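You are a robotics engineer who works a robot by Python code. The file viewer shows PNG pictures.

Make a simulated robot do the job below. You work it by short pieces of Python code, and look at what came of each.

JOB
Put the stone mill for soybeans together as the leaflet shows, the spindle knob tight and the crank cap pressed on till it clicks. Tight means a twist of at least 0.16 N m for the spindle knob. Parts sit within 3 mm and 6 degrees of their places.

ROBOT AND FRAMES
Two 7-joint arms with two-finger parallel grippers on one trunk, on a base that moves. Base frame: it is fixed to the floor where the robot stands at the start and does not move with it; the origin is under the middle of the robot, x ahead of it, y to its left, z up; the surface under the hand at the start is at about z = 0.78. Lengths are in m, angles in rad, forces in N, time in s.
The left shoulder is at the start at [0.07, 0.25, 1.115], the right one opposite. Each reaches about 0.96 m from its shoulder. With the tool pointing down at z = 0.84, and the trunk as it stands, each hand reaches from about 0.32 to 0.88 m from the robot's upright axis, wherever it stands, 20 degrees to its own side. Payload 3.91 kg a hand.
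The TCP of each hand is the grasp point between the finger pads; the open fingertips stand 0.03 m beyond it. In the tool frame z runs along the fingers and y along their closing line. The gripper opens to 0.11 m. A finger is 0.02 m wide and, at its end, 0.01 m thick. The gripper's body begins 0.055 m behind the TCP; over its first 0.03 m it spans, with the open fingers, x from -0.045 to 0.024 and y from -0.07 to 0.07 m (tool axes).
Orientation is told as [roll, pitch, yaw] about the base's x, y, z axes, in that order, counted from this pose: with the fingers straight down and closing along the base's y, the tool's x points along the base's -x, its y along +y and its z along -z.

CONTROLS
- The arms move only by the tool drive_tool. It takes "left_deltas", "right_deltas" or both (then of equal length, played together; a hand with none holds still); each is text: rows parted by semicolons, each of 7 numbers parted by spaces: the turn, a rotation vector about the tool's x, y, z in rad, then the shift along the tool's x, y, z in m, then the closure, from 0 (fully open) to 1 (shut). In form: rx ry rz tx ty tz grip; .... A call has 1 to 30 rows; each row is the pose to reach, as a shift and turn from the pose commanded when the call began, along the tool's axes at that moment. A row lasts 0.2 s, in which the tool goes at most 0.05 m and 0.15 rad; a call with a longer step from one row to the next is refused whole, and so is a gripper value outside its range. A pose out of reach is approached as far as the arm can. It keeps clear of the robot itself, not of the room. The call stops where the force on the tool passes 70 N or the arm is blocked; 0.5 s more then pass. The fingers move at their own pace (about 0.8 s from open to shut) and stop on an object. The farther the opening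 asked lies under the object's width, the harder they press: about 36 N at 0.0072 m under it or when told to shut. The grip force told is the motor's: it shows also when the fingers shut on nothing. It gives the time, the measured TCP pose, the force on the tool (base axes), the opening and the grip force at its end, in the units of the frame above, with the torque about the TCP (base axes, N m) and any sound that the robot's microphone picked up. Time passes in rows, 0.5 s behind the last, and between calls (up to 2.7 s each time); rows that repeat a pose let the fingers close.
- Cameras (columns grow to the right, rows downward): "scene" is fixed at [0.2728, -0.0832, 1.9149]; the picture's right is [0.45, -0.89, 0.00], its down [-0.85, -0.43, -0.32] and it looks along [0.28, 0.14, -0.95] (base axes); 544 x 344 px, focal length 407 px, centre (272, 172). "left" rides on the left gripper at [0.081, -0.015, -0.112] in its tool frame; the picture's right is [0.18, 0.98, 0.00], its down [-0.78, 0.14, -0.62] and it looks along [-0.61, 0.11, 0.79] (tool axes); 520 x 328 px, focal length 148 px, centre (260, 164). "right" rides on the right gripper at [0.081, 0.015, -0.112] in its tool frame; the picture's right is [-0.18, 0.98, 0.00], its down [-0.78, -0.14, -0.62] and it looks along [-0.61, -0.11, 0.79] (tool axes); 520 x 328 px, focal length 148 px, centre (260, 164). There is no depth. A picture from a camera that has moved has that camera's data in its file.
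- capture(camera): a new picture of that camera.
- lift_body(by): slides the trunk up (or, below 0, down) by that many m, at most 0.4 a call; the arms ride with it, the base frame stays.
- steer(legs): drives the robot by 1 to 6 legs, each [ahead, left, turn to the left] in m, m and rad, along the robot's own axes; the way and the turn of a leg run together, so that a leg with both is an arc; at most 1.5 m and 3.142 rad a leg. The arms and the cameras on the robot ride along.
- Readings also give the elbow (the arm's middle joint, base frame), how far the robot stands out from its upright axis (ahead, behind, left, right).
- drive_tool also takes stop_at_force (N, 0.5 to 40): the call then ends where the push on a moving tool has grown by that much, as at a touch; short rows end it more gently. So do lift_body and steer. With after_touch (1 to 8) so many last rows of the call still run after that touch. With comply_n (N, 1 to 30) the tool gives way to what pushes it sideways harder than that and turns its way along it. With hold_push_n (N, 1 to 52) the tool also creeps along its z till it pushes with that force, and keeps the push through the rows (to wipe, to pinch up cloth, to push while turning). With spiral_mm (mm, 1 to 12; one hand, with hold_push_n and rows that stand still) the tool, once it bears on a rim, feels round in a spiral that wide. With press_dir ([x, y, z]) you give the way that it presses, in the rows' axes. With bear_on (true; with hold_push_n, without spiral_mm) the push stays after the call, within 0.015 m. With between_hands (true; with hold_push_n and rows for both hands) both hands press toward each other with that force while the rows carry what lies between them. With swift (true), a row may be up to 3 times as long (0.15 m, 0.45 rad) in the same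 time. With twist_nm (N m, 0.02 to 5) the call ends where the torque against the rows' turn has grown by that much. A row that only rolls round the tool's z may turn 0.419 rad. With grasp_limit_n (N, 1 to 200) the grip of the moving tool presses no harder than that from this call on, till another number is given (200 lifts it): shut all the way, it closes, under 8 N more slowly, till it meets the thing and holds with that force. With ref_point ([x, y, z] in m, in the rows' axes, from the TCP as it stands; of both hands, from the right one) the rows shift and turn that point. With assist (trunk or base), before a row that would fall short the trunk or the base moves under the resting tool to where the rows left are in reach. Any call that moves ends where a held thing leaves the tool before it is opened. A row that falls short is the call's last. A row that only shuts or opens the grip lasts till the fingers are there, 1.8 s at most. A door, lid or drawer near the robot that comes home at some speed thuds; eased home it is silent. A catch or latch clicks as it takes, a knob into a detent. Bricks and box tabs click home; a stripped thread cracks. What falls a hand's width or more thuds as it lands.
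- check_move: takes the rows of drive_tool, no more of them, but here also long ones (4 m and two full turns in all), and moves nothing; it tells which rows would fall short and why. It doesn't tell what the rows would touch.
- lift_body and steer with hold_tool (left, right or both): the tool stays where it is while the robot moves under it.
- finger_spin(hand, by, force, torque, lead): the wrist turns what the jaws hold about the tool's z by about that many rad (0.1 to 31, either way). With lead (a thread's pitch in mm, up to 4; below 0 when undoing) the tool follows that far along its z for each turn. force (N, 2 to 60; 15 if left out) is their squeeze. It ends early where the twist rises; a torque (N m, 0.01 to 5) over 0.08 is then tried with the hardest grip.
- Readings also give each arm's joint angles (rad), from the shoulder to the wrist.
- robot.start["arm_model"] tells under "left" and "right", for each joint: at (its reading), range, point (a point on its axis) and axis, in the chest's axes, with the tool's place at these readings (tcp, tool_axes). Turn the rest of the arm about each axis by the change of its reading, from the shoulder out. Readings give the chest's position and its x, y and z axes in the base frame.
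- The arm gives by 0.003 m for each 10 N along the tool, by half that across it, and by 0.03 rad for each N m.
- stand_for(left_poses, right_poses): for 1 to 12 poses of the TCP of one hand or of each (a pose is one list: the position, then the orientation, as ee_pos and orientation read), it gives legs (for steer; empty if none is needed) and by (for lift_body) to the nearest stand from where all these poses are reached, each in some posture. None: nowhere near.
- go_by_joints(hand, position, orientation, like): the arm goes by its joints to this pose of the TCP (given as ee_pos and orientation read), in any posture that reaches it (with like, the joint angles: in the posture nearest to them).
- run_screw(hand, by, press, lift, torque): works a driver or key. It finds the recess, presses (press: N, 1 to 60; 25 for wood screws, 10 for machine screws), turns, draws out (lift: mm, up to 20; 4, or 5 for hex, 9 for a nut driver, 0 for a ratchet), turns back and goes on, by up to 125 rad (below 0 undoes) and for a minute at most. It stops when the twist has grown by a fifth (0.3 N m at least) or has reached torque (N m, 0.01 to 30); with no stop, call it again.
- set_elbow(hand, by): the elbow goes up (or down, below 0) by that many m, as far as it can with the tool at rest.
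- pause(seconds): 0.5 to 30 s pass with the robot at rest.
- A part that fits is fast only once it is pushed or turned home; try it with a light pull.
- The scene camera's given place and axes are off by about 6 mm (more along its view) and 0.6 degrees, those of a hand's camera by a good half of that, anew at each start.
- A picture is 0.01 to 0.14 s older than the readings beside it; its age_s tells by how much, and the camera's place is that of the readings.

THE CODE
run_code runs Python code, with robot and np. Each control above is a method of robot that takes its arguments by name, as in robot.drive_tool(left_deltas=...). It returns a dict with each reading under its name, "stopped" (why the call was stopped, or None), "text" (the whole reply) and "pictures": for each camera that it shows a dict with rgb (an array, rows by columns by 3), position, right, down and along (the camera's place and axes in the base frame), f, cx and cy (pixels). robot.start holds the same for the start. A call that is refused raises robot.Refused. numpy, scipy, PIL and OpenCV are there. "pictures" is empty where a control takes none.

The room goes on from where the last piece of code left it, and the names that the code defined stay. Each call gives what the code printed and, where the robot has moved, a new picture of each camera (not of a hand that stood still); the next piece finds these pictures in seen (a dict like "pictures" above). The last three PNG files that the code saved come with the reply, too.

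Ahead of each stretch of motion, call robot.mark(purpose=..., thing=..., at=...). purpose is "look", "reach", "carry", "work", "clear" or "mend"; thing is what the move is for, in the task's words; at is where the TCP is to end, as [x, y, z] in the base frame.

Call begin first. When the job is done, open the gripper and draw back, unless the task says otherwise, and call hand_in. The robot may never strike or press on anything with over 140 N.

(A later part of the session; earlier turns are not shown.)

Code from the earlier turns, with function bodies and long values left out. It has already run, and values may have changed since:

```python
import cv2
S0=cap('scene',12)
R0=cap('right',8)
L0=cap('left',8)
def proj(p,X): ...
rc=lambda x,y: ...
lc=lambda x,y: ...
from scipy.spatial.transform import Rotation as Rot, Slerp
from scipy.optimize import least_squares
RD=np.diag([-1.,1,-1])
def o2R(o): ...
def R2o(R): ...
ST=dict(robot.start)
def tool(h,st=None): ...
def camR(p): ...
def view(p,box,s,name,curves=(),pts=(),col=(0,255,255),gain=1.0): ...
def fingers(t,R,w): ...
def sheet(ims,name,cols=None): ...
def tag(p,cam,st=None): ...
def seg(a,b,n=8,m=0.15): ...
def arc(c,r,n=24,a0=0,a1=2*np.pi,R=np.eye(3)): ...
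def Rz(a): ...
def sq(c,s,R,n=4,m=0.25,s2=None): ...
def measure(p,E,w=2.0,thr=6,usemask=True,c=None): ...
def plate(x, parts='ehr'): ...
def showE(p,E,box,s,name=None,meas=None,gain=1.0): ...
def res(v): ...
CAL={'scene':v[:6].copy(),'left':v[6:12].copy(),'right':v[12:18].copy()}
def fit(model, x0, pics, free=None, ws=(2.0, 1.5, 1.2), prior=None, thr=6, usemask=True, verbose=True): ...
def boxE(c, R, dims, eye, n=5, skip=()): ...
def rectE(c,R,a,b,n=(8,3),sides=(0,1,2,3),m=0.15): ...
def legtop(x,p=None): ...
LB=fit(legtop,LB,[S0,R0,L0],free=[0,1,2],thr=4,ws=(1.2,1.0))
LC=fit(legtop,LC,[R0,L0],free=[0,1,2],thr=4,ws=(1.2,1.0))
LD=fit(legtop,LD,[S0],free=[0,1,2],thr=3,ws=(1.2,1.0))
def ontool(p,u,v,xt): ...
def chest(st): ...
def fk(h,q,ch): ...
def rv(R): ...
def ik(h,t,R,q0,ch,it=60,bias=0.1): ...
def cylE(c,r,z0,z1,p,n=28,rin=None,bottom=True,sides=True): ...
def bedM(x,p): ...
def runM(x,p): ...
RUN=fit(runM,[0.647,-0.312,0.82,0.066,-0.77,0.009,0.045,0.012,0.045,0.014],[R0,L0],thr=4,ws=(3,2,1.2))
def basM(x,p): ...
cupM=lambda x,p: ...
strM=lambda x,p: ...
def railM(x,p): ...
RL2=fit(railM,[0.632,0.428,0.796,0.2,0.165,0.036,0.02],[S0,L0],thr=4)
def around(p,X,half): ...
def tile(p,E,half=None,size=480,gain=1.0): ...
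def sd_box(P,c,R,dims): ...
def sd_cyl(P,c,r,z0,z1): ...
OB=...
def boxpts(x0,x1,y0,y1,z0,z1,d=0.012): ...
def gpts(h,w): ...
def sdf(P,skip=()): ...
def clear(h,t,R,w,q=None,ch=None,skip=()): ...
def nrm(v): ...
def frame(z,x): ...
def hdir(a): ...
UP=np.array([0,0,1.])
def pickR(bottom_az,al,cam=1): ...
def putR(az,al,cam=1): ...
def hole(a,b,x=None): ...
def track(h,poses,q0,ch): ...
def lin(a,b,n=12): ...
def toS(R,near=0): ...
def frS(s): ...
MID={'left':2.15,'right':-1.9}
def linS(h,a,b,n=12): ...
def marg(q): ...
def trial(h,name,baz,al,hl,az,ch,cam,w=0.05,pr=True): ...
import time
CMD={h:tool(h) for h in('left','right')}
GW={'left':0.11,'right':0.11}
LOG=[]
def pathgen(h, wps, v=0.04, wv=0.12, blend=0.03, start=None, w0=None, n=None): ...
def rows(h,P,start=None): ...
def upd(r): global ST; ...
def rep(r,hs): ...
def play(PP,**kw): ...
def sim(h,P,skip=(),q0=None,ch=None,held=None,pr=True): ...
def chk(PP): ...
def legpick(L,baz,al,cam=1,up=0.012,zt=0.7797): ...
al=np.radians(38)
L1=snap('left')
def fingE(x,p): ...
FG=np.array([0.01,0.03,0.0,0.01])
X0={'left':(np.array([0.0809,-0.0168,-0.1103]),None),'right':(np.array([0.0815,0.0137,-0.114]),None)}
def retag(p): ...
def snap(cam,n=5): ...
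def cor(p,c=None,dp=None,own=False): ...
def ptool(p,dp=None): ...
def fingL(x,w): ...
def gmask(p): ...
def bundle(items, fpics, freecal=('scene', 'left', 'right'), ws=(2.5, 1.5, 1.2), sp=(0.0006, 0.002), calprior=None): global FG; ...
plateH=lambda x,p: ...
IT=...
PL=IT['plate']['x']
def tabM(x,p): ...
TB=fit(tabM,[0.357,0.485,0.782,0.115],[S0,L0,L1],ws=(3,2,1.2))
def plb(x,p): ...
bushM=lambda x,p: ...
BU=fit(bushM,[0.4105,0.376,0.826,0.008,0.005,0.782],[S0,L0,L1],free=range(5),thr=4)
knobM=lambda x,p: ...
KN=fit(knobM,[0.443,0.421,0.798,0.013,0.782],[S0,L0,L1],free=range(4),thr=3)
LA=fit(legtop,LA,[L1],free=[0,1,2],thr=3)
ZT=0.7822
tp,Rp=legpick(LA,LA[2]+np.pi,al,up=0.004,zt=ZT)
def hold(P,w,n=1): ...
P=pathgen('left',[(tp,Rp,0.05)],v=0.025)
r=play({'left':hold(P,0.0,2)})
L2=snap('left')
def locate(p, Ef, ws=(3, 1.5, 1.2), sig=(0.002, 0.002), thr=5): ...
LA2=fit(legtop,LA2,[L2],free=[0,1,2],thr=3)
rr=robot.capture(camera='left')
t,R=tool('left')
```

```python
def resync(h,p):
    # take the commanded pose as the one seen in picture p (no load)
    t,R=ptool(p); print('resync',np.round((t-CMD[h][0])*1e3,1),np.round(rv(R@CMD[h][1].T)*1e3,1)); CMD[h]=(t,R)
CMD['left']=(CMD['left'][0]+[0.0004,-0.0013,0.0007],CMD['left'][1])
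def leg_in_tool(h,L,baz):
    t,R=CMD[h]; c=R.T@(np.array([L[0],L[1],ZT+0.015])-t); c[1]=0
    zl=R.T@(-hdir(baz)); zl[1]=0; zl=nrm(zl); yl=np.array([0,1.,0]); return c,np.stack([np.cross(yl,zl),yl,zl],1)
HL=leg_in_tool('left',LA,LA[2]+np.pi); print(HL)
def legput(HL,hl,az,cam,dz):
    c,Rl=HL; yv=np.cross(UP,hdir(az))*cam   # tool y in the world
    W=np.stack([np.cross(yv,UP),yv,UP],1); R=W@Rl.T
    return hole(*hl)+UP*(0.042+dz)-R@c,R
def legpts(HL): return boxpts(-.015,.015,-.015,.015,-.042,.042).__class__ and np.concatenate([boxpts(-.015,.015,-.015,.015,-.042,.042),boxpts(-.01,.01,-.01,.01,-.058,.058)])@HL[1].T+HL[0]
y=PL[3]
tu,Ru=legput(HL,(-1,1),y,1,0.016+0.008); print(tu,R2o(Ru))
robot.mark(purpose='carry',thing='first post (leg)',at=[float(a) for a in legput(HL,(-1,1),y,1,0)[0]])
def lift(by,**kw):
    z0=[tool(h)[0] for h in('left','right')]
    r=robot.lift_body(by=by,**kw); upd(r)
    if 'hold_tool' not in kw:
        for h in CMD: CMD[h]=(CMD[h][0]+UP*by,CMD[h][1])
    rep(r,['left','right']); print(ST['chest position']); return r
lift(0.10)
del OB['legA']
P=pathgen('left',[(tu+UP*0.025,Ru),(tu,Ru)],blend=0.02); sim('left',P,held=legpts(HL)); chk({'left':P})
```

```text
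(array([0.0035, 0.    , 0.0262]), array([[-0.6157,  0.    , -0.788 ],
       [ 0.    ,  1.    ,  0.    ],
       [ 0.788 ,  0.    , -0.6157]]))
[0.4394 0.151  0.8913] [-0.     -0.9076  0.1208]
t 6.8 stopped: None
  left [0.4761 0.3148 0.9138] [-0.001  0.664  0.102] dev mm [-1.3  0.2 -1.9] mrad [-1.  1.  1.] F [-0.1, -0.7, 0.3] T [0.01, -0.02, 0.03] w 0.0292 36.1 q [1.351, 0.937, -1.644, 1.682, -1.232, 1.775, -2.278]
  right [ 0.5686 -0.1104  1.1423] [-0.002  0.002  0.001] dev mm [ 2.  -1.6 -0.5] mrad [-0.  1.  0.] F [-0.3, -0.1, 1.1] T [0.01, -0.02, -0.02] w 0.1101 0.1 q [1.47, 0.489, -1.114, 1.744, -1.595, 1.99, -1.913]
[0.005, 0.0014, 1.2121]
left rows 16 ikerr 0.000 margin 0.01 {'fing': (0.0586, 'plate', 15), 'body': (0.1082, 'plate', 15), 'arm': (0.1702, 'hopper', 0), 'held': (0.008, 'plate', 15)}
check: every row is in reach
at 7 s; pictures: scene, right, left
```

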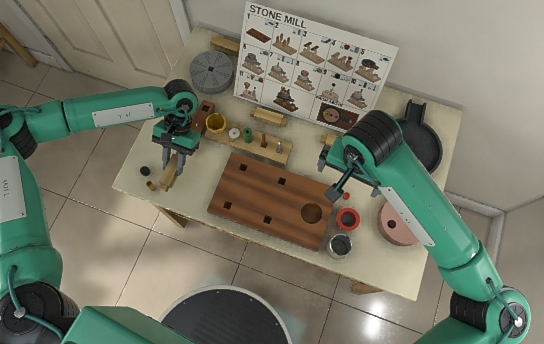

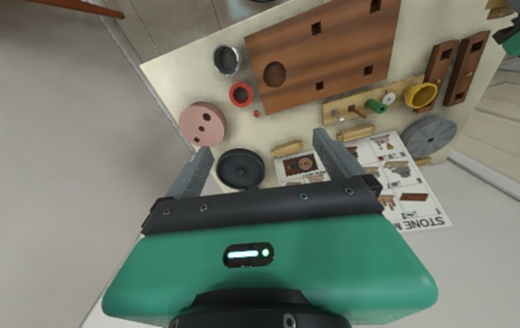

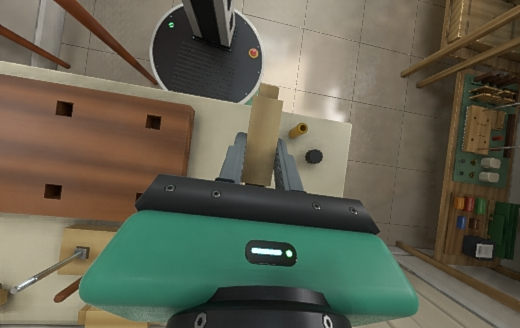

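```python
L3=snap('left');R3=snap('right');S3=snap('scene')
r=play({'left':P})
L4=snap('left')
locate(L4,lambda p:plate(PL)[:88])
print('cmd',CMD['left'][0],'vis',ptool(L4)[0],L4['raw'][0],L4['raw'][2], rv(ptool(L4)[1]@CMD['left'][1].T))
def legface(x,p,side=-1):
    # held leg: x = centre x,y,z in tool, pitch about tool y, roll about tool z, side,len,tenon side,tenon len
    t,R=ptool(p); Rl=Rot.from_rotvec([0,0,x[4]]).as_matrix()@Rot.from_rotvec([0,x[3],0]).as_matrix(); s,L,ts,tl=x[5:9]; f=side
    E=[seg([f*s/2,-s/2,-L/2],[f*s/2,s/2,-L/2],8),seg([f*s/2,-s/2,-L/2],[f*s/2,-s/2,0.03],12,.05),seg([f*s/2,s/2,-L/2],[f*s/2,s/2,0.03],12,.05),
       seg([f*ts/2,-ts/2,-L/2-tl],[f*ts/2,ts/2,-L/2-tl],6,.2),seg([f*ts/2,-ts/2,-L/2-tl],[f*ts/2,-ts/2,-L/2-.003],4,.2),seg([f*ts/2,ts/2,-L/2-tl],[f*ts/2,ts/2,-L/2-.003],4,.2)]
    return (np.concatenate(E)@Rl.T+x[:3])@R.T+t
xh=np.array([*HL[0],rv(HL[1])[1],0,0.03,0.084,0.0195,0.016])
showE(L4,np.concatenate([plate(PL),legface(xh,L4)]),(130,30,400,200),5.6,'a.png')
```

```text
t 10.7 stopped: None
  left [0.4383 0.1498 0.892 ] [ 0.001 -0.908  0.125] dev mm [-1.1 -1.2  0.7] mrad [ 1. -0.  5.] F [-1.0, 0.0, -0.5] T [0.04, -0.04, 0.01] w 0.0291 36.4 q [1.611, 0.408, -2.41, 2.391, -2.868, 1.686, -0.707]
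  | left joints allow a turn about the tool's z of: [2.443, -3.665]
dp [-1.  -0.  -1.5 -0.1 -1.1 -0.9] n 70 med 0.09
cmd [0.4394 0.151  0.8913] vis [0.4375 0.1503 0.8904] [0.4383 0.1498 0.892 ] [0.4387 0.151  0.8918] [ 0.0007 -0.0021  0.0023]
at 11 s; pictures: scene, left, a.png
```

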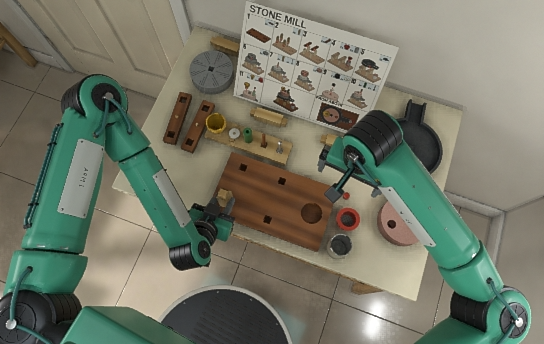

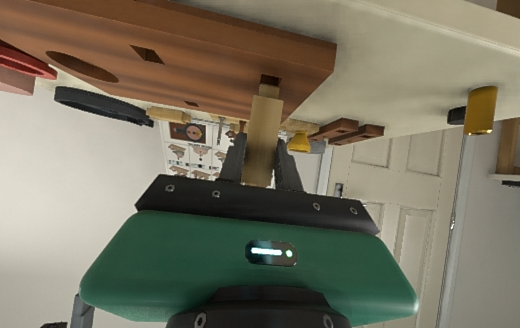

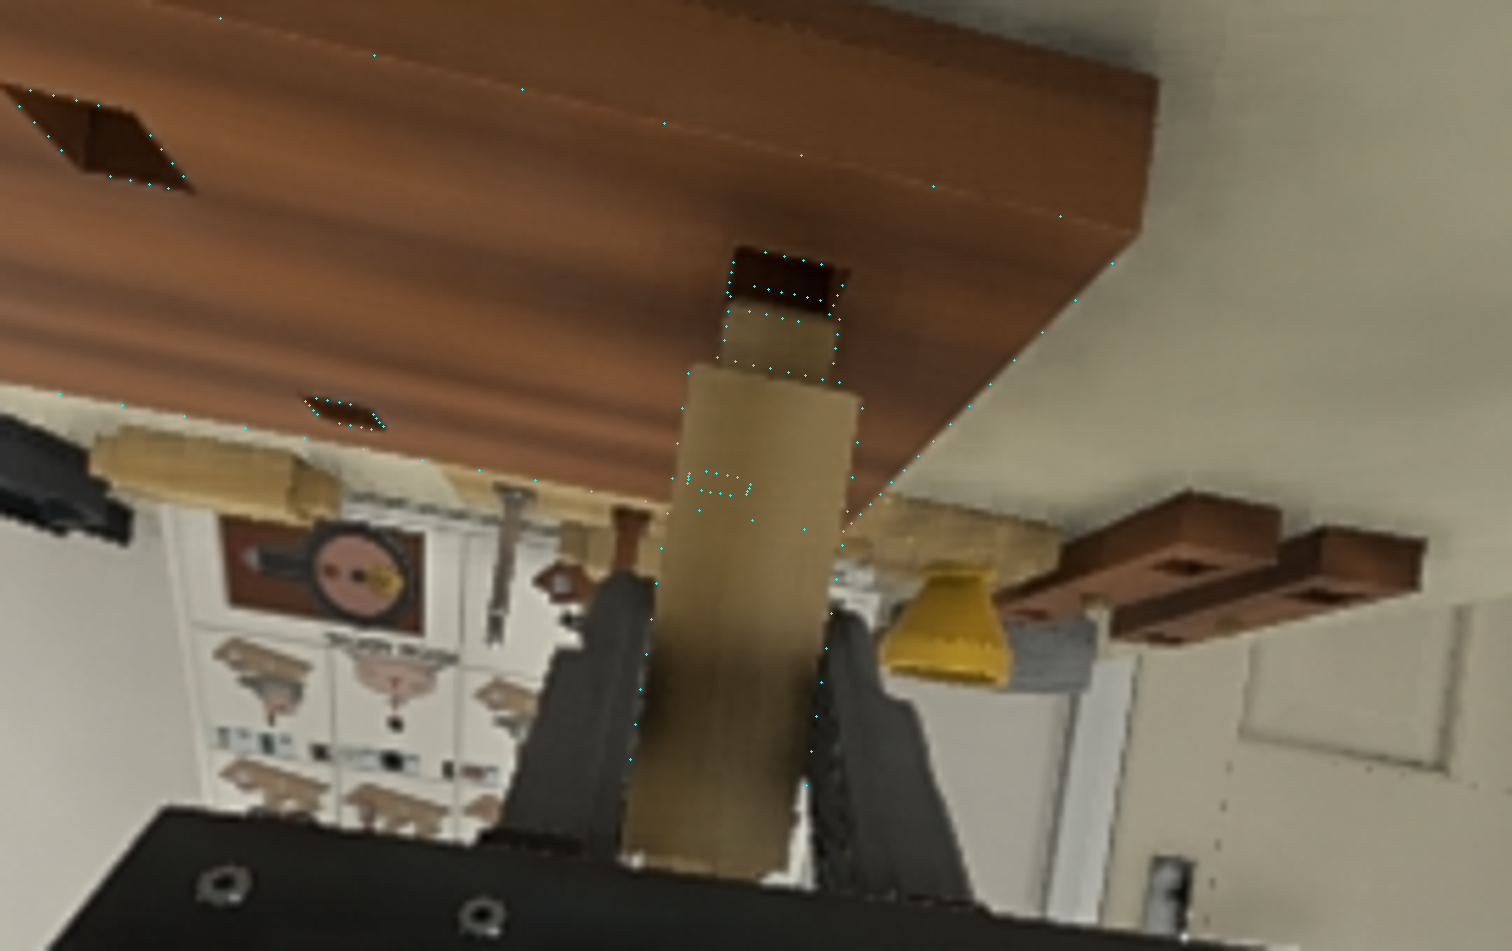

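```python
def bundle(items,fpics,freecal=('scene','left','right'),ws=(2.0,1.3,1.2),sp=(0.0009,0.0015),its=4,verbose=True):
    global FG
    pics={id(p):p for it in items for p in it['pics']}; hp=[p for p in pics.values() if p['cam']!='scene']
    idx={};k=0
    for c in freecal: idx[c]=np.arange(k,k+6);k+=6
    for p in hp: idx[id(p)]=np.arange(k,k+6);k+=6
    for j,it in enumerate(items): n=len(it['free']); idx['it',j]=np.arange(k,k+n);k+=n; it['x']=np.array(it['x'],float); it.setdefault('x0',it['x'].copy())
    idx['fg']=np.arange(k,k+4);k+=4; eps=1e-6
    for w in ws:
        Ms=[[measure(p,it['model'](it['x'],p),w,it.get('thr',5)) for p in it['pics']] for it in items]
        Mf=[measure(p,fingL(FG,p['w'][p['cam']])@ptool(p)[1].T+ptool(p)[0],1.5,8,False) for p in fpics]
        for _ in range(its):
            H=np.eye(k)*1e-3;g=np.zeros(k);alle=[]
            def add(e,cols,J,rob=True):
                W=1/(1+e**2) if rob else np.ones(len(e)); J=np.array(J).T
                H[np.ix_(cols,cols)]+=J.T@(J*W[:,None]); g[cols]+=J.T@(e*W)
            QQ={}
            for i,p in pics.items():
                c=CAL[p['cam']]; L=[]
                if p['cam'] in freecal: L+=[(idx[p['cam']][j],cor(p,c+eps*np.eye(6)[j])) for j in range(6)]
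                if p['cam']!='scene': L+=[(idx[i][j],cor(p,dp=p['dp']+eps*np.eye(6)[j])) for j in range(6)]
                QQ[i]=(cor(p),L)
            for j,(it,M) in enumerate(zip(items,Ms)):
                for p,(m,n,ok) in zip(it['pics'],M):
                    q,L=QQ[id(p)]; X=it['model'](it['x'],p)[:,0]; f=lambda q,X:((proj(q,X)-m)*n).sum(1)[ok]/0.35
                    e=f(q,X); cols=[a for a,_ in L]; J=[(f(q2,X)-e)/eps for _,q2 in L]
                    for a,fi in zip(idx['it',j],it['free']):
                        x=it['x'].copy();x[fi]+=eps; cols.append(a); J.append((f(q,it['model'](x,p)[:,0])-e)/eps)
                    if len(e) and cols: add(e,cols,J);alle.append(e)
                if 'sig' in it:
                    s=np.array(it['sig'],float)[it['free']]; add((it['x']-it['x0'])[it['free']]/s,idx['it',j],np.diag(1/s),False)
            for p,(m,n,ok) in zip(fpics,Mf):
                t,R=p['tools'][p['cam']];c=CAL[p['cam']]
                f=lambda c,fg:((proj(cor(p,c,own=True),fingL(fg,p['w'][p['cam']])[:,0]@R.T+t)-m)*n).sum(1)[ok]/0.35
                e=f(c,FG); add(e,list(idx[p['cam']])+list(idx['fg']),[(f(c+eps*d,FG)-e)/eps for d in np.eye(6)]+[(f(c,FG+eps*d)-e)/eps for d in np.eye(4)]);alle.append(e)
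            for c in freecal:
                s=np.array([.004,.004,.008,.007,.007,.007] if c=='scene' else [.0025]*3+[.005]*3); add(CAL[c]/s,idx[c],np.diag(1/s),False)
            for p in hp:
                s=np.array(p.get('sig',[sp[0]]*3+[sp[1]]*3)); add(p['dp']/s,idx[id(p)],np.diag(1/s),False)
            s=np.array([.0003,.0002,.0003,.001]); add((FG-[.01,.03,0,.01])/s,idx['fg'],np.diag(1/s),False)
            d=-np.linalg.solve(H,g)
            for c in freecal: CAL[c]=CAL[c]+d[idx[c]]
            for p in hp: p['dp']=p['dp']+d[idx[id(p)]]
            for j,it in enumerate(items): it['x'][it['free']]+=d[idx['it',j]]
            if fpics: FG=FG+d[idx['fg']]
    sd=np.sqrt(np.diag(np.linalg.inv(H)))
    if verbose:
        e=np.concatenate(alle);print('median px',np.round(np.median(np.abs(e))*.35,3),'n',len(e))
        for c in freecal: print(c,np.round(CAL[c]*1e3,1),'+-',np.round(sd[idx[c]]*1e3,1))
        if verbose>1:
            for p in hp: print(' dp',p['cam'],p.get('i'),np.round(p['dp']*1e3,1))
        for j,it in enumerate(items): print(it.get('name'),it['x'],'+-',np.round(sd[idx['it',j]]*1e3,1))
        if fpics: print('FG',FG)
def masked(p,polys):
    m=gmask(p).copy().astype(np.uint8) if p['cam']!='scene' else np.zeros(p['rgb'].shape[:2],np.uint8)
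    for P in polys: cv2.fillConvexPoly(m,cv2.convexHull(np.int32(np.round(proj(cor(p),P)))),1)
    p['mask']=cv2.dilate(m,np.ones((3,3),np.uint8))>0
masked(L4,[legpts(HL)@ptool(L4)[1].T+ptool(L4)[0]])
def plateB(x,p):
    c=np.array([x[0],x[1],x[11]]);R=Rz(x[3]);E=[plate(x)]
    if p is L4: E.append(seg(c+R@[-x[8],x[9],0],c+R@[-x[8],0,0],12,.05))
    if p in (L1,L2) if False else (p is L1 or p is L2): E.append(seg(c+R@[-x[8],x[9],0],c+R@[0,x[9],0],12,.05))
    return np.concatenate(E)
IT['plate']=dict(name='plate',model=plateB,x=np.append(PL[:11],ZT),free=list(range(12)),pics=[S0,S3,L0,R0,L1,L2,L3,R3,L4])
IT['bush']=dict(name='bush',model=bushM,x=BU,free=list(range(5)),pics=[S0,L0,L1,L2,L3],thr=4)
IT['rail1']['pics']=[S0,S3,L0];IT['bed']['pics']=[S0,S3,R0,R3];IT['str']['pics']=[S0,S3,R0,L0,R3]
for p in (L3,R3): locate(p,lambda p:plate(PL))
t0=time.time();bundle([IT[k] for k in('plate','bush','rail1','bed','str','legA')],[L0,L1,R0,R3],verbose=2);print(time.time()-t0)
PL=IT['plate']['x']
```

```text
dp [ 0.3 -0.9  0.4  0.8 -0.1 -0.2] n 75 med 0.12
dp [-0.5  0.9  0.5  0.5  0.4 -1.7] n 135 med 0.12
median px 0.115 n 2197
scene [ -0.1  -0.  -11.6  -1.4  -2.1  -4.3] +- [2.5 2.2 1.5 1.9 2.1 1. ]
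left [ 1.7  0.8  1.2 -2.   2.5 -7. ] +- [0.2 0.2 0.4 0.9 1.  0.9]
right [ 0.7 -2.1  3.4  7.8 -0.7 -2. ] +- [0.2 0.3 0.4 1.7 1.4 1. ]
 dp left None [-0.1 -0.7  0.  -0.1 -0.2 -0.5]
 dp right None [ 0.9  0.7 -0.   0.3  0.5 -0.6]
 dp left 1 [-0.8  0.3  0.4 -0.4  0.3 -0.2]
 dp left 2 [ 0.1 -0.6  0.6  1.3  1.   1.3]
 dp left 3 [-0.1 -0.9  0.8  0.7  0.5  0. ]
 dp right 3 [ 0.1  0.9  0.3  0.6 -0.  -0.2]
 dp left 4 [ 0.   0.2 -0.7  0.8 -1.3 -1.5]
plate [0.5244 0.101  0.8073 0.1224 0.1197 0.0203 0.1697 0.0299 0.0947 0.1097 0.2195 0.7833] +- [0.4 0.4 0.4 1.  0.2 0.1 0.3 0.1 0.1 0.2 0.3 0.5]
bush [0.4083 0.3761 0.8289 0.0085 0.0049 0.782 ] +- [0.5 0.5 0.3 0.1 0.1]
rail1 [0.6355 0.3569 0.8006 0.1185 0.1706 0.0379 0.0202] +- [0.6 0.5 1.  2.7 0.8 0.3 0.3]
bed [0.8147 0.4099 0.8194 0.0678 0.1569 0.0158] +- [ 0.7  0.7  0.3  0.2 72.8  0.4]
str [ 0.5751 -0.1653  0.8133  0.0322  0.0212] +- [0.6 0.6 0.5 0.1 0.1]
legA [0.4579 0.3141 0.103  0.7801 0.0297 0.0845 0.0198 0.0161 0.0165] +- [0.4 0.4 2.8 0.7 0.2 0.4 0.3 0.5 0.4]
FG [0.0096 0.0299 0.0006 0.0092]
2.0555412769317627
at 11 s; pictures: none, as the robot has not moved
```

```python
BU=fit(bushM,IT['bush']['x'],[L1,L2,L4],free=[0,1,2,3,5],thr=4)
TB=fit(tabM,TB,[S0,L0,L1,L2,L3,L4],ws=(3,2,1.2))
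KN=fit(knobM,KN,[L1,L2,L3],free=range(5),thr=3)
RL1=IT['rail1']['x']
def railB(x,z0): 
    R=Rz(x[3]);c=np.array([x[0],x[1],z0]); return rectE(c,R,x[4],x[5],(14,4),sides=(1,2),m=.1)
sheet([tile(L4,bushM(BU,L4)),tile(L4,np.concatenate([railM(RL1,0),railB(RL1,0.7833)])),tile(L4,legtop(LC)),tile(L4,plateB(PL,L4),half=100),tile(L2,tabM(TB,0),half=150),tile(L4,tabM(TB,0),half=150)],'a.png',3)
im=view(L4,(0,0,520,200),3,None,gain=1.3).rotate(180);im.save('b.png')
```

```text
n [47, 47, 44] med px 0.218 x [0.408  0.3764 0.8283 0.0086 0.0049 0.7807]
n [47, 50, 42, 39, 37, 19] med px 0.166 x [0.3543 0.4903 0.7775 0.1168]
n [36, 37, 36] med px 0.195 x [0.4407 0.4227 0.7985 0.0131 0.7822]
at 11 s; pictures: a.png, b.png
```

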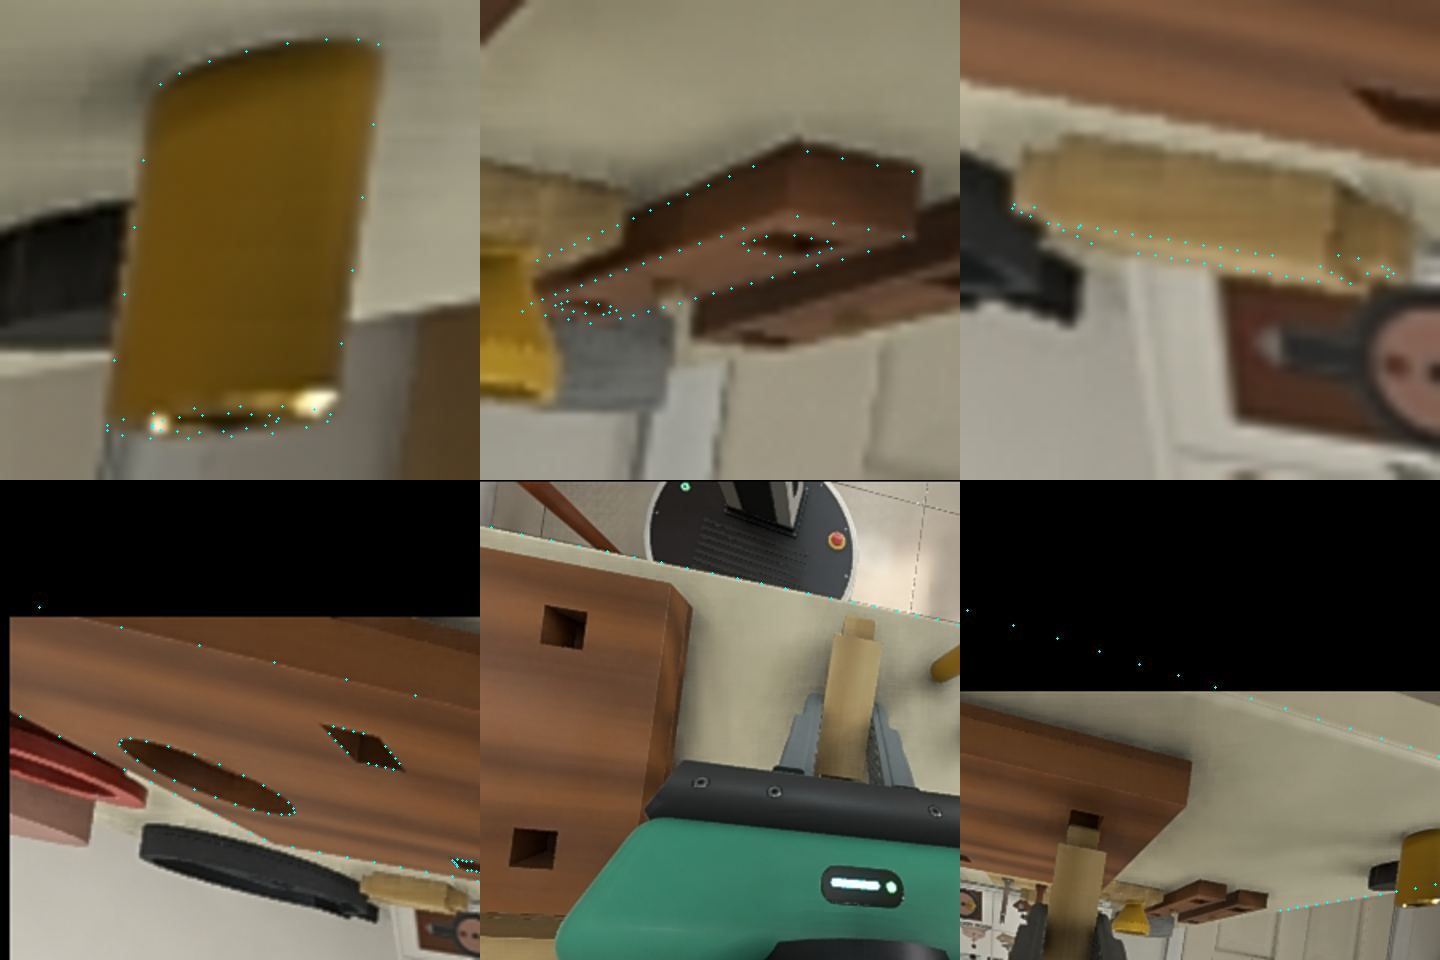

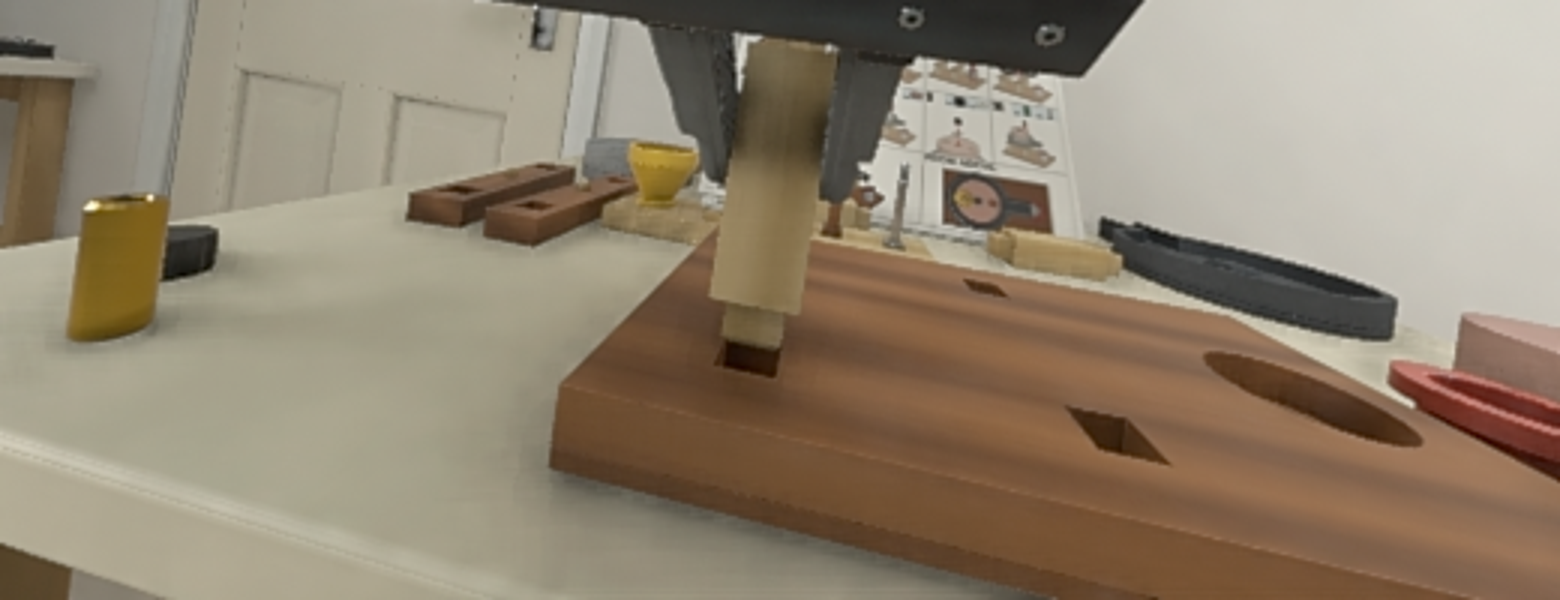

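```python
ZT=0.781
OB['table']=('b',[0.709,0.067,ZT-0.04],Rz(.115),[0.60,0.91,0.08])
OB['plate']=('b',np.array([*PL[:2],PL[2]-0.013])+Rz(PL[3])@[0,-0.055,0],Rz(PL[3]),[0.19,0.33,0.026])
t,R=ptool(L2); c=R.T@(np.array([0.4579,0.3141,ZT+0.0147])-t); print('from table',c, HL[0])
xh=np.array([c[0],0,c[2],rv(HL[1])[1],0,0.03,0.0845,0.0195,0.016])
x1=fit(legface,xh,[L4,L3,L2],free=[0,1,2,3,4,7,8],usemask=False,ws=(2.5,1.5,1.2),thr=3,prior=[.002,.002,.002,.01,.02,1,1,1,1])
x2=fit(legface,xh,[L4],free=[0,1,2,3,4,7,8],usemask=False,ws=(2.5,1.5,1.2),thr=3,prior=[.002,.002,.002,.01,.02,1,1,1,1])
def heldleg(x): return np.array(x[:3]),Rot.from_rotvec([0,0,x[4]]).as_matrix()@Rot.from_rotvec([0,x[3],0]).as_matrix()
t,R=ptool(L4)
for x in (xh,x1,x2):
    c,Rl=heldleg(x); tip=t+R@(c+Rl@[0,0,-0.042-x[8]]); print('tip-hole (plate axes, mm)',Rz(PL[3]).T@(tip-hole(-1,1))*1e3,'tilt',rv(Rz(PL[3]).T@R@Rl))
showE(L4,np.concatenate([plate(PL),legface(x1,L4)]),(230,60,310,140),12,'a.png',gain=1.4)
```

```text
from table [0.002  0.0017 0.0279] [0.0035 0.     0.0262]
n [46, 45, 46] med px 0.203 x [ 0.0012  0.0002  0.0296 -2.2272 -0.0046  0.03    0.0845  0.0202  0.015 ]
n [46] med px 0.14 x [ 0.0011  0.0002  0.0299 -2.2285 -0.0023  0.03    0.0845  0.0203  0.015 ]
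tip-hole (plate axes, mm) [ 1.7823 -0.1915  7.2177] tilt [ 0.0012 -0.0025  0.0001]
tip-hole (plate axes, mm) [ 3.2731 -0.2336  7.7704] tilt [-0.0024  0.0043  0.0029]
tip-hole (plate axes, mm) [ 3.6011 -0.1347  7.6854] tilt [-0.0006  0.003   0.0015]
at 11 s; pictures: a.png
```

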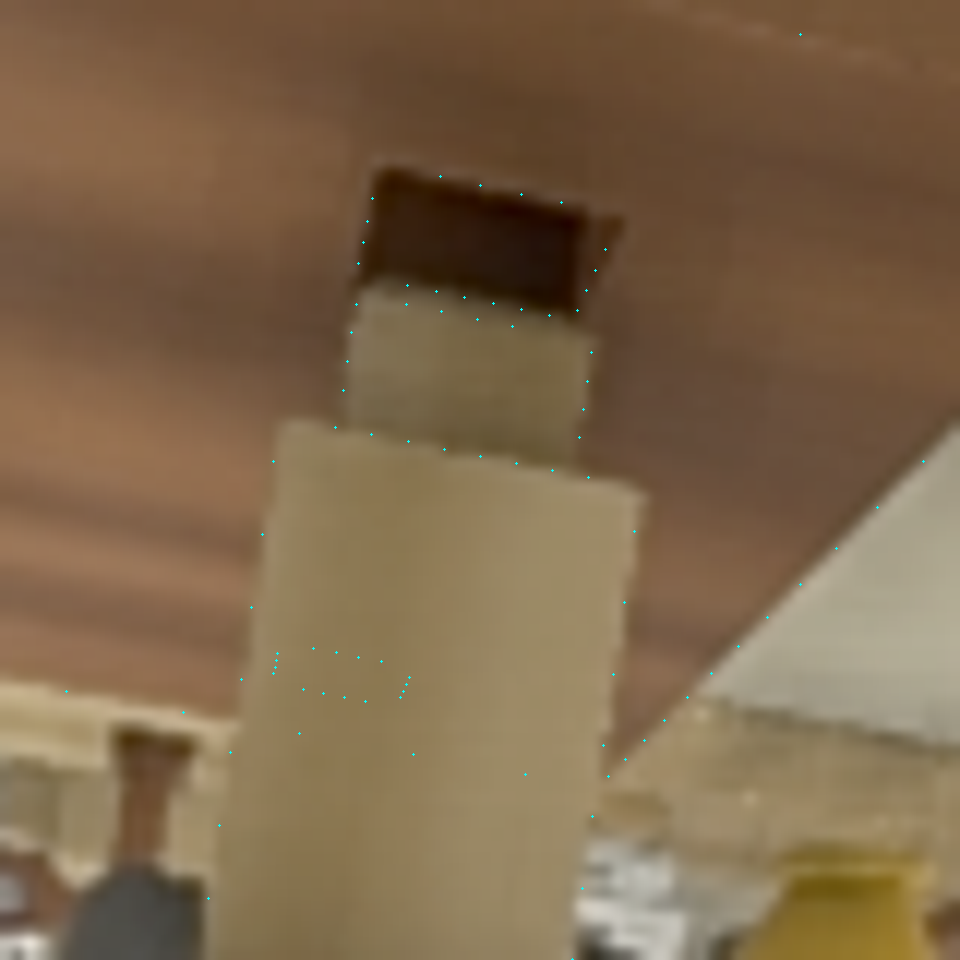

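```python
S4=snap('scene',10)
def legup(x,p):
    # upright post seen from above: x,y, z of top shoulder, yaw
    R=Rz(x[3]);c=np.array(x[:3]); return np.concatenate([sq(c,0.03,R,5,.15),sq(c+UP*0.016,0.0198,R,3,.25)])
c,Rl=heldleg(xh); top=t+R@(c+Rl@[0,0,0.042]); print(top,hole(-1,1))
xs=np.array([*top,PL[3]])
sheet([tile(S4,legup(xs,0),half=16,size=700,gain=1.3),view(S4,around(S4,top,16),22,None,gain=1.3)],'a.png')
xs2=fit(legup,xs,[S4],free=[0,1],ws=(1.2,1),thr=3); print(Rz(PL[3]).T@(xs2[:3]-hole(-1,1))*1e3)
```

```text
[0.459  0.1531 0.9145] [0.4575 0.1532 0.8073]
n [29] med px 0.346 x [0.4584 0.1529 0.9145 0.1224]
[  0.8639  -0.418  107.2173]
at 11 s; pictures: a.png
```

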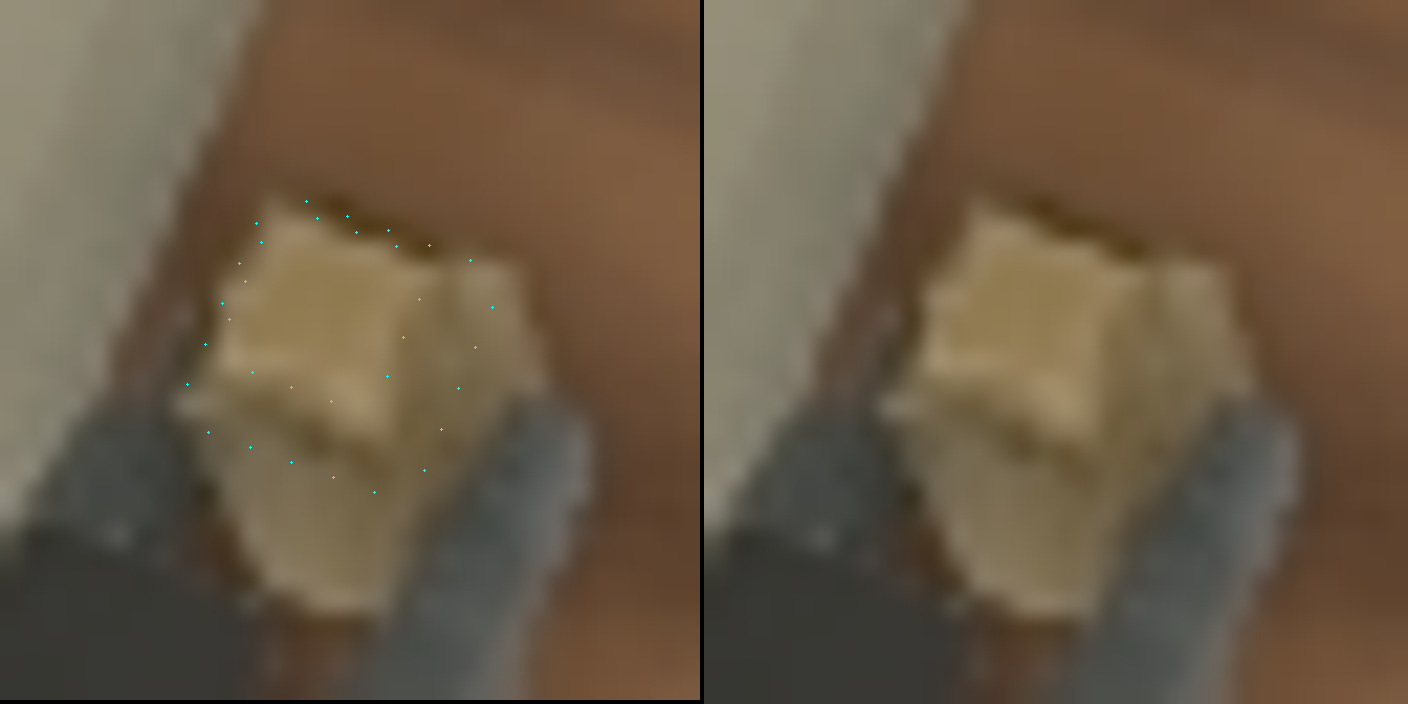

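```python
resync('left',L4)
def down(h,d0,depth,step=0.005,dR=None,**kw):
    t,R=CMD[h]; R2=R if dR is None else Rot.from_rotvec(dR).as_matrix()@R
    n=int(np.ceil(depth/step)); P=[(t+d0-UP*depth*(i+1)/n,R2,GW[h]) for i in range(n)]
    P[0]=(t+d0-UP*min(depth/n,0.003),R2,GW[h])
    t0=t.copy(); r=play({h:P},**kw); print('went',np.round((tool(h)[0]-t0)*1e3,1)); return r
robot.mark(purpose='work',thing='first post (leg) into its hole',at=[float(a) for a in CMD['left'][0]-UP*0.0235])
r=down('left',Rz(PL[3])@[-0.0017,0.00025,0],0.027,stop_at_force=8)
L5=snap('left'); view(L5,(150,20,390,200),6,None,gain=1.3).rotate(180).save('a.png')
```

```text
resync [-0.9 -0.4 -0.1] [ 1.5 -2.4  1.7]
t 12.8 stopped: stopped in row 6 (left hand): the force on the tool changed by as much as was asked; the commanded pose now lies on the row's line, as far along as the tool got
  left [0.4362 0.149  0.8689] [ 0.002 -0.908  0.123] dev mm [-0.6 -1.6  4.7] mrad [-0.  2.  2.] F [0.5, 0.8, -0.7] T [0.05, -0.01, 0.05] w 0.0291 35.7 q [1.63, 0.302, -2.52, 2.349, -2.859, 1.656, -0.571]
  | left joints allow a turn about the tool's z of: [2.443, -3.491]
  | stopped in row 6 (left hand): the force on the tool changed by as much as was asked; the commanded pose now lies on the row's line, as far along as the tool got
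went [ -2.3  -1.6 -22.3]
at 13 s; pictures: scene, left, a.png
```

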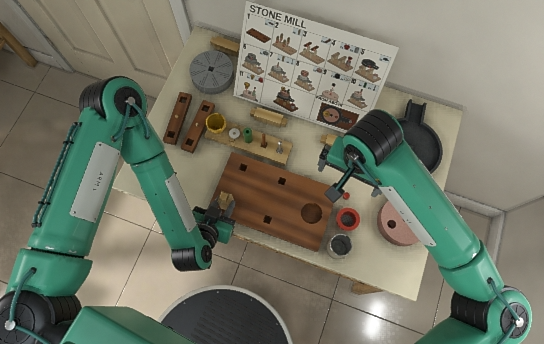

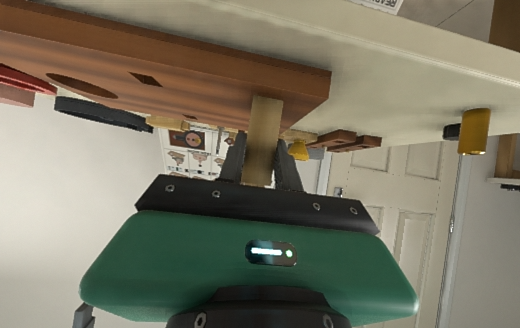

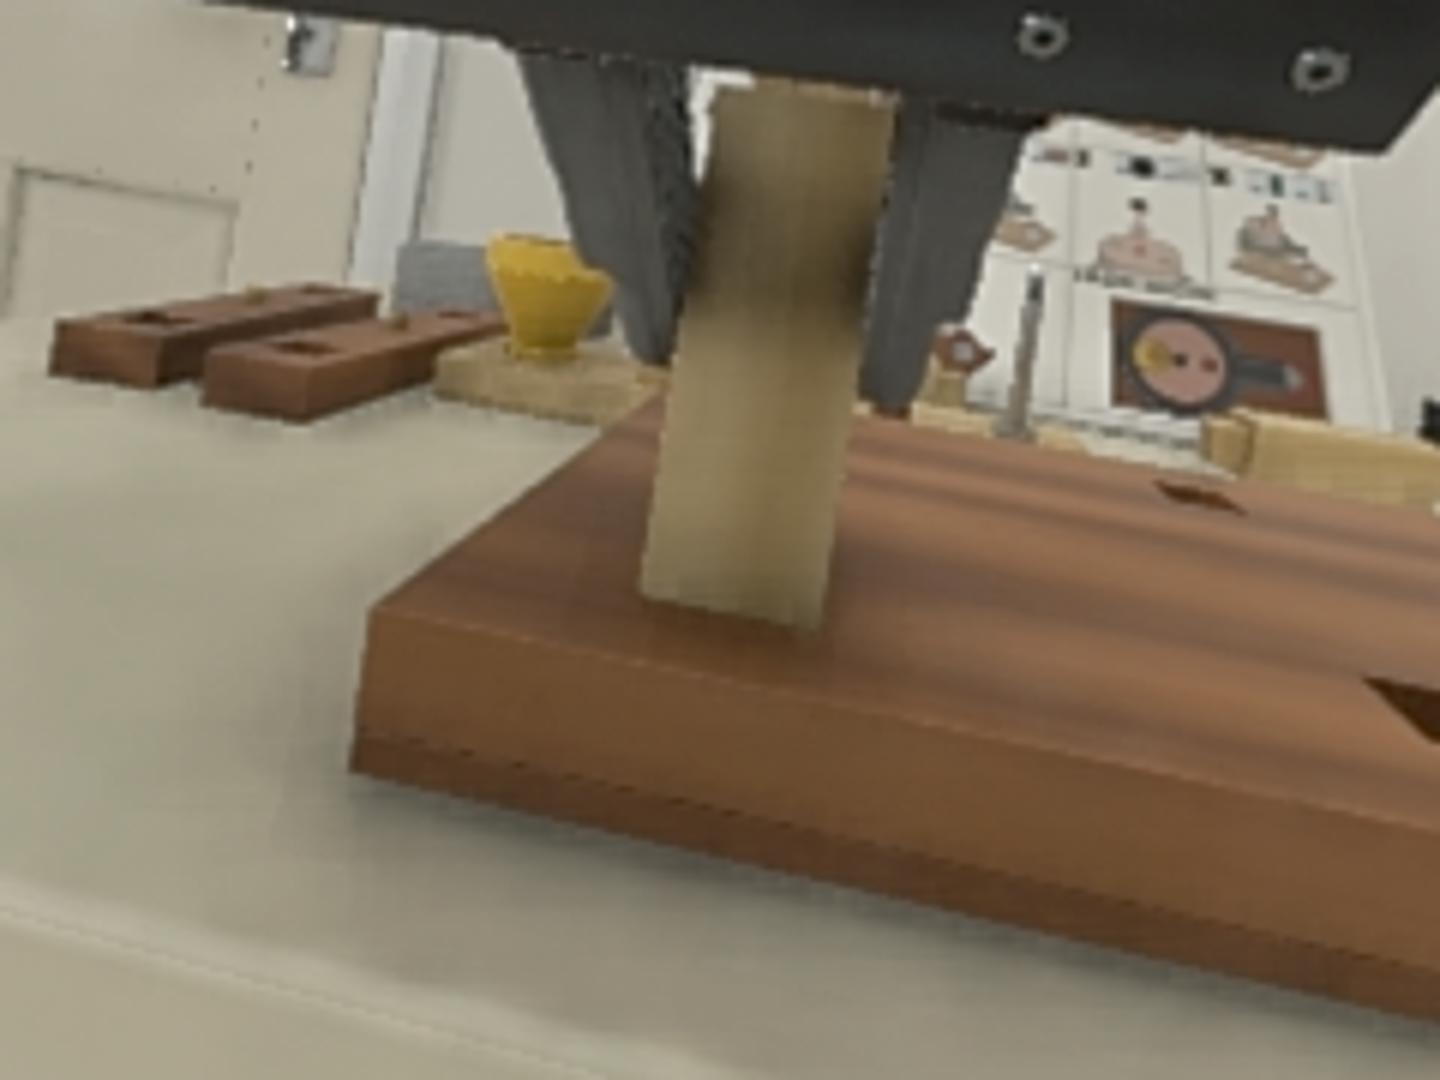

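```python
masked(L5,[legpts(heldleg(xh))@ptool(L5)[1].T+ptool(L5)[0]]); locate(L5,lambda p:plate(PL))
t,R=ptool(L5)
for x in (xh,x1):
    c,Rl=heldleg(x); print('shoulder-hole',Rz(PL[3]).T@(t+R@(c+Rl@[0,0,-0.04225])-hole(-1,1))*1e3)
resync('left',L5)
def press(h,F,n=4,d=None,**kw):
    t,R=CMD[h]; d=-UP if d is None else d; t0=t.copy()
    r=play({h:[(t,R,GW[h])]*n},hold_push_n=F,press_dir=[float(a) for a in R.T@d],**kw); print('went',np.round((tool(h)[0]-t0)*1e3,1), r.get(h+'_mean force')); return r
r=press('left',18,5)
L6=snap('left');masked(L6,[legpts(heldleg(xh))@ptool(L6)[1].T+ptool(L6)[0]]); locate(L6,lambda p:plate(PL)); t,R=ptool(L6)
x3=fit(legface,x1,[L6],free=[0,1,2],usemask=False,thr=3,prior=[.0003,.0003,.0003,.01,.02,1,1,1,1])
for x in (xh,x1):
    c,Rl=heldleg(x); print('shoulder-hole',Rz(PL[3]).T@(t+R@(c+Rl@[0,0,-0.04225])-hole(-1,1))*1e3)
```

```text
dp [-0.3  0.5  0.2  1.6  0.4 -1. ] n 103 med 0.09
shoulder-hole [-1.091  -0.4146  0.5461]
shoulder-hole [ 0.5023 -0.4008  0.113 ]
resync [-0.4  1.  -0.1] [ 1.6 -1.  -1.6]
t 13.9 stopped: None
  left [0.4356 0.1488 0.8689] [ 0.002 -0.918  0.124] dev mm [-0.2 -1.2  0.1] mrad [-0. -9.  3.] F [-0.1, 2.8, 18.7] T [0.09, -0.08, 0.04] w 0.0291 36.1 q [1.625, 0.3, -2.522, 2.344, -2.866, 1.665, -0.567]
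  | left joints allow a turn about the tool's z of: [2.443, -3.491]
went [-0.2 -1.2  0.1] [-0.06, 2.48, 16.38]
dp [ 0.1  0.2  0.2  0.7 -0.1 -1.4] n 103 med 0.1
n [35] med px 0.152 x [ 0.001   0.0003  0.0295 -2.2272 -0.0046  0.03    0.0845  0.0202  0.015 ]
shoulder-hole [-0.9689 -0.4076  0.5617]
shoulder-hole [ 0.6283 -0.392   0.1435]
at 14 s; pictures: scene
```

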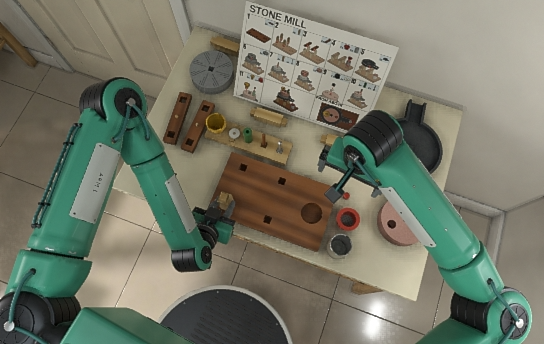

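```python
resync('left',L6)
for L in (LB,LC,LD): L[3:9]=ZT-0.0006,0.0297,0.0845,0.02,0.016,0.016
LB=fit(legtop,LB,[S0,S3,R0,R3,L0],free=[0,1,2],thr=4,ws=(1.5,1.0))
LC=fit(legtop,LC,[R0,R3,L0,S4],free=[0,1,2],thr=4,ws=(1.5,1.0))
LD=fit(legtop,LD,[S0,S3,S4],free=[0,1,2],thr=3,ws=(1.5,1.0))
BED=IT['bed']['x'];STR=IT['str']['x']
RL2=fit(railM,RL2+[0,0,.005,0,0,0,0],[S3,S4,L0],thr=4)
for n,L in zip('BCD',(LB,LC,LD)): OB['leg'+n]=('b',[L[0],L[1],ZT+.015],Rz(L[2]),[0.116,0.03,0.03])
OB['bed']=('c',BED[:2],0.068,0.78,0.82)
OB['wall']=('b',hdir(.115)*1.531+UP,Rz(.115),[1,6,3])
def post(hl): OB['post%d%d'%hl]=('b',hole(*hl)+UP*0.05,Rz(PL[3]),[0.03,0.03,0.1])
post((-1,1))
def downR(yaw): return Rz(yaw)@RD
def reach(h,t,R,ch):
    best=(9,0,None)
    seeds=[LOG[0][h+'_joint angles'],robot.start[h+'_joint angles'],[1.5,.6,-1.8,1.7,-1.5,1.3,0]]
    for q0 in seeds[1:]:
        q0=np.array(q0,float); yw=toS(R,MID[h])[2]; q0[6]=np.clip((yw-MID[h])*(1 if h=='left' else -1),-2.9,2.9)
        q,e=ik(h,t,R,q0,ch,it=50)
        if (e>1e-3,-marg(q))<(best[0]>1e-3,-best[1]) or best[2] is None: best=(e,marg(q),q)
    return best
a35=np.radians(35);a25=np.radians(27)
def lp(baz,al,cam,hl,az):
    Ru=putR(az,al,cam); return hole(*hl)+UP*(0.046+0.024)-Ru[:,2]*0.026,Ru
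def twoh(c,az,side,lean=0.5,zc=0.0):
    o=hdir(az)*side; R=frame(-o*np.sin(lean)-UP*np.cos(lean),o); return np.array(c)+o*0.06-R[:,2]*0.03,R
C0=np.array([*PL[:2],0])
KP=[('left','Dpick',*legpick(LD,LD[2]+np.pi+0.17,a35,zt=ZT)),('left','FLput',*lp(0,a35,1,(1,1),y-np.pi/2)),
('right','Bpick',*legpick(LB,LB[2]+np.pi,a25,-1,zt=ZT)),('right','Bpick2',*legpick(LB,LB[2],a25,1,zt=ZT)),('right','Cpick',*legpick(LC,LC[2]+np.pi,a25,-1,zt=ZT)),
('right','FRput',*lp(0,a25,-1,(1,-1),y+np.pi/2)),('right','NRput',*lp(0,a25,-1,(-1,-1),y+np.pi/2)),
('left','railput',C0+[0,.06,.95],downR(y+np.pi)),('left','bush',np.array([.408,.376,.84]),downR(1.5)),('left','knob',np.array([.44,.42,.815]),downR(1.5)),
('left','top',C0+[0,0,1.08],downR(1.5)),('right','top',C0+[0,0,1.1],downR(-1.5)),('right','cup',np.array([.49,-.175,.86]),downR(-1.5)),('right','basin',np.array([.86,-.242,.82]),downR(0.1)),
('left','bed',*twoh([*BED[:2],.80],0.95,1)),('right','bed',*twoh([*BED[:2],.80],0.95,-1)),
('left','bedput',*twoh(C0+[0,0,.96],0.95,1)),('right','bedput',*twoh(C0+[0,0,.96],0.95,-1)),
('left','run',*twoh([*RUN[:2],.80],2.1,1)),('right','run',*twoh([*RUN[:2],.80],2.1,-1)),('left','runput',*twoh(C0+[0,0,1.05],1.4,1)),('right','runput',*twoh(C0+[0,0,1.05],1.4,-1))]
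c_now=np.array([0.0048,0.0014,1.113])
for bx,by,hd,dz in [(0.19,0.06,0,.1),(0.22,0.08,0,.1),(0.2,0.07,0.12,.1),(0.16,0.06,0,.0),(0.22,0.08,0,.2)]:
    ch=(c_now+[bx,by,dz],Rz(hd)); print((bx,by,hd,dz),end=' ')
    for h,n,t,R in KP:
        e,m,q=reach(h,t,R,ch); print(h[0]+n,('%.2f'%m if e<1e-3 else 'X%.3f'%e),end=' | ')
    print()
```

```text
resync [-0.2  1.1 -0.3] [ 1.1 -0.3 -1.4]
n [45, 46, 33, 38, 27] med px 0.191 x [0.7582 0.1776 1.7046 0.7804 0.0297 0.0845 0.02   0.016  0.016 ]
n [46, 45, 39, 33] med px 0.206 x [ 0.778  -0.0514  1.7762  0.7804  0.0297  0.0845  0.02    0.016   0.016 ]
n [43, 43, 43] med px 0.146 x [0.9241 0.4151 1.6376 0.7804 0.0297 0.0845 0.02   0.016  0.016 ]
n [35, 57, 57] med px 0.149 x [0.6305 0.4259 0.8016 0.2325 0.1691 0.038  0.0201]
(0.19, 0.06, 0, 0.1) lDpick 0.82 | lFLput 0.25 | rBpick 0.08 | rBpick2 0.62 | rCpick 0.49 | rFRput 0.45 | rNRput 0.17 | lrailput 0.10 | lbush X0.056 | lknob 0.05 | ltop 0.18 | rtop 0.36 | rcup 0.01 | rbasin 0.40 | lbed 0.52 | rbed 0.15 | lbedput 0.27 | rbedput X0.063 | lrun X0.085 | rrun 0.75 | lrunput 0.06 | rrunput X0.121 | 
(0.22, 0.08, 0, 0.1) lDpick 1.01 | lFLput 0.18 | rBpick 0.16 | rBpick2 0.70 | rCpick 0.49 | rFRput 0.36 | rNRput 0.10 | lrailput 0.06 | lbush X0.092 | lknob X0.014 | ltop 0.16 | rtop 0.25 | rcup X0.033 | rbasin 0.43 | lbed 0.59 | rbed 0.23 | lbedput 0.20 | rbedput X0.115 | lrun X0.099 | rrun 0.76 | lrunput X0.015 | rrunput X0.120 | 
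(0.2, 0.07, 0.12, 0.1) lDpick 0.72 | lFLput 0.30 | rBpick 0.28 | rBpick2 0.82 | rCpick 0.48 | rFRput 0.34 | rNRput 0.09 | lrailput 0.17 | lbush X0.040 | lknob 0.07 | ltop 0.26 | rtop 0.24 | rcup X0.044 | rbasin 0.45 | lbed 0.49 | rbed 0.34 | lbedput 0.34 | rbedput X0.124 | lrun X0.075 | rrun 0.81 | lrunput 0.12 | rrunput X0.125 | 
(0.16, 0.06, 0, 0.0) lDpick 0.79 | lFLput 0.19 | rBpick 0.08 | rBpick2 0.63 | rCpick 0.42 | rFRput 0.39 | rNRput 0.06 | lrailput 0.15 | lbush X0.109 | lknob X0.030 | ltop 0.34 | rtop 0.51 | rcup X0.018 | rbasin 0.36 | lbed 0.37 | rbed 0.16 | lbedput 0.35 | rbedput X0.036 | lrun X0.071 | rrun 0.58 | lrunput 0.21 | rrunput 0.13 | 
(0.22, 0.08, 0, 0.2) lDpick 0.76 | lFLput 0.39 | rBpick 0.10 | rBpick2 0.64 | rCpick 0.55 | rFRput 0.57 | rNRput 0.34 | lrailput 0.17 | lbush 0.09 | lknob 0.22 | ltop 0.15 | rtop 0.23 | rcup 0.15 | rbasin 0.38 | lbed 0.66 | rbed 0.17 | lbedput 0.29 | rbedput X0.045 | lrun X0.092 | rrun 0.87 | lrunput X0.002 | rrunput X0.038 |
at 14 s; pictures: none, as the robot has not moved
```

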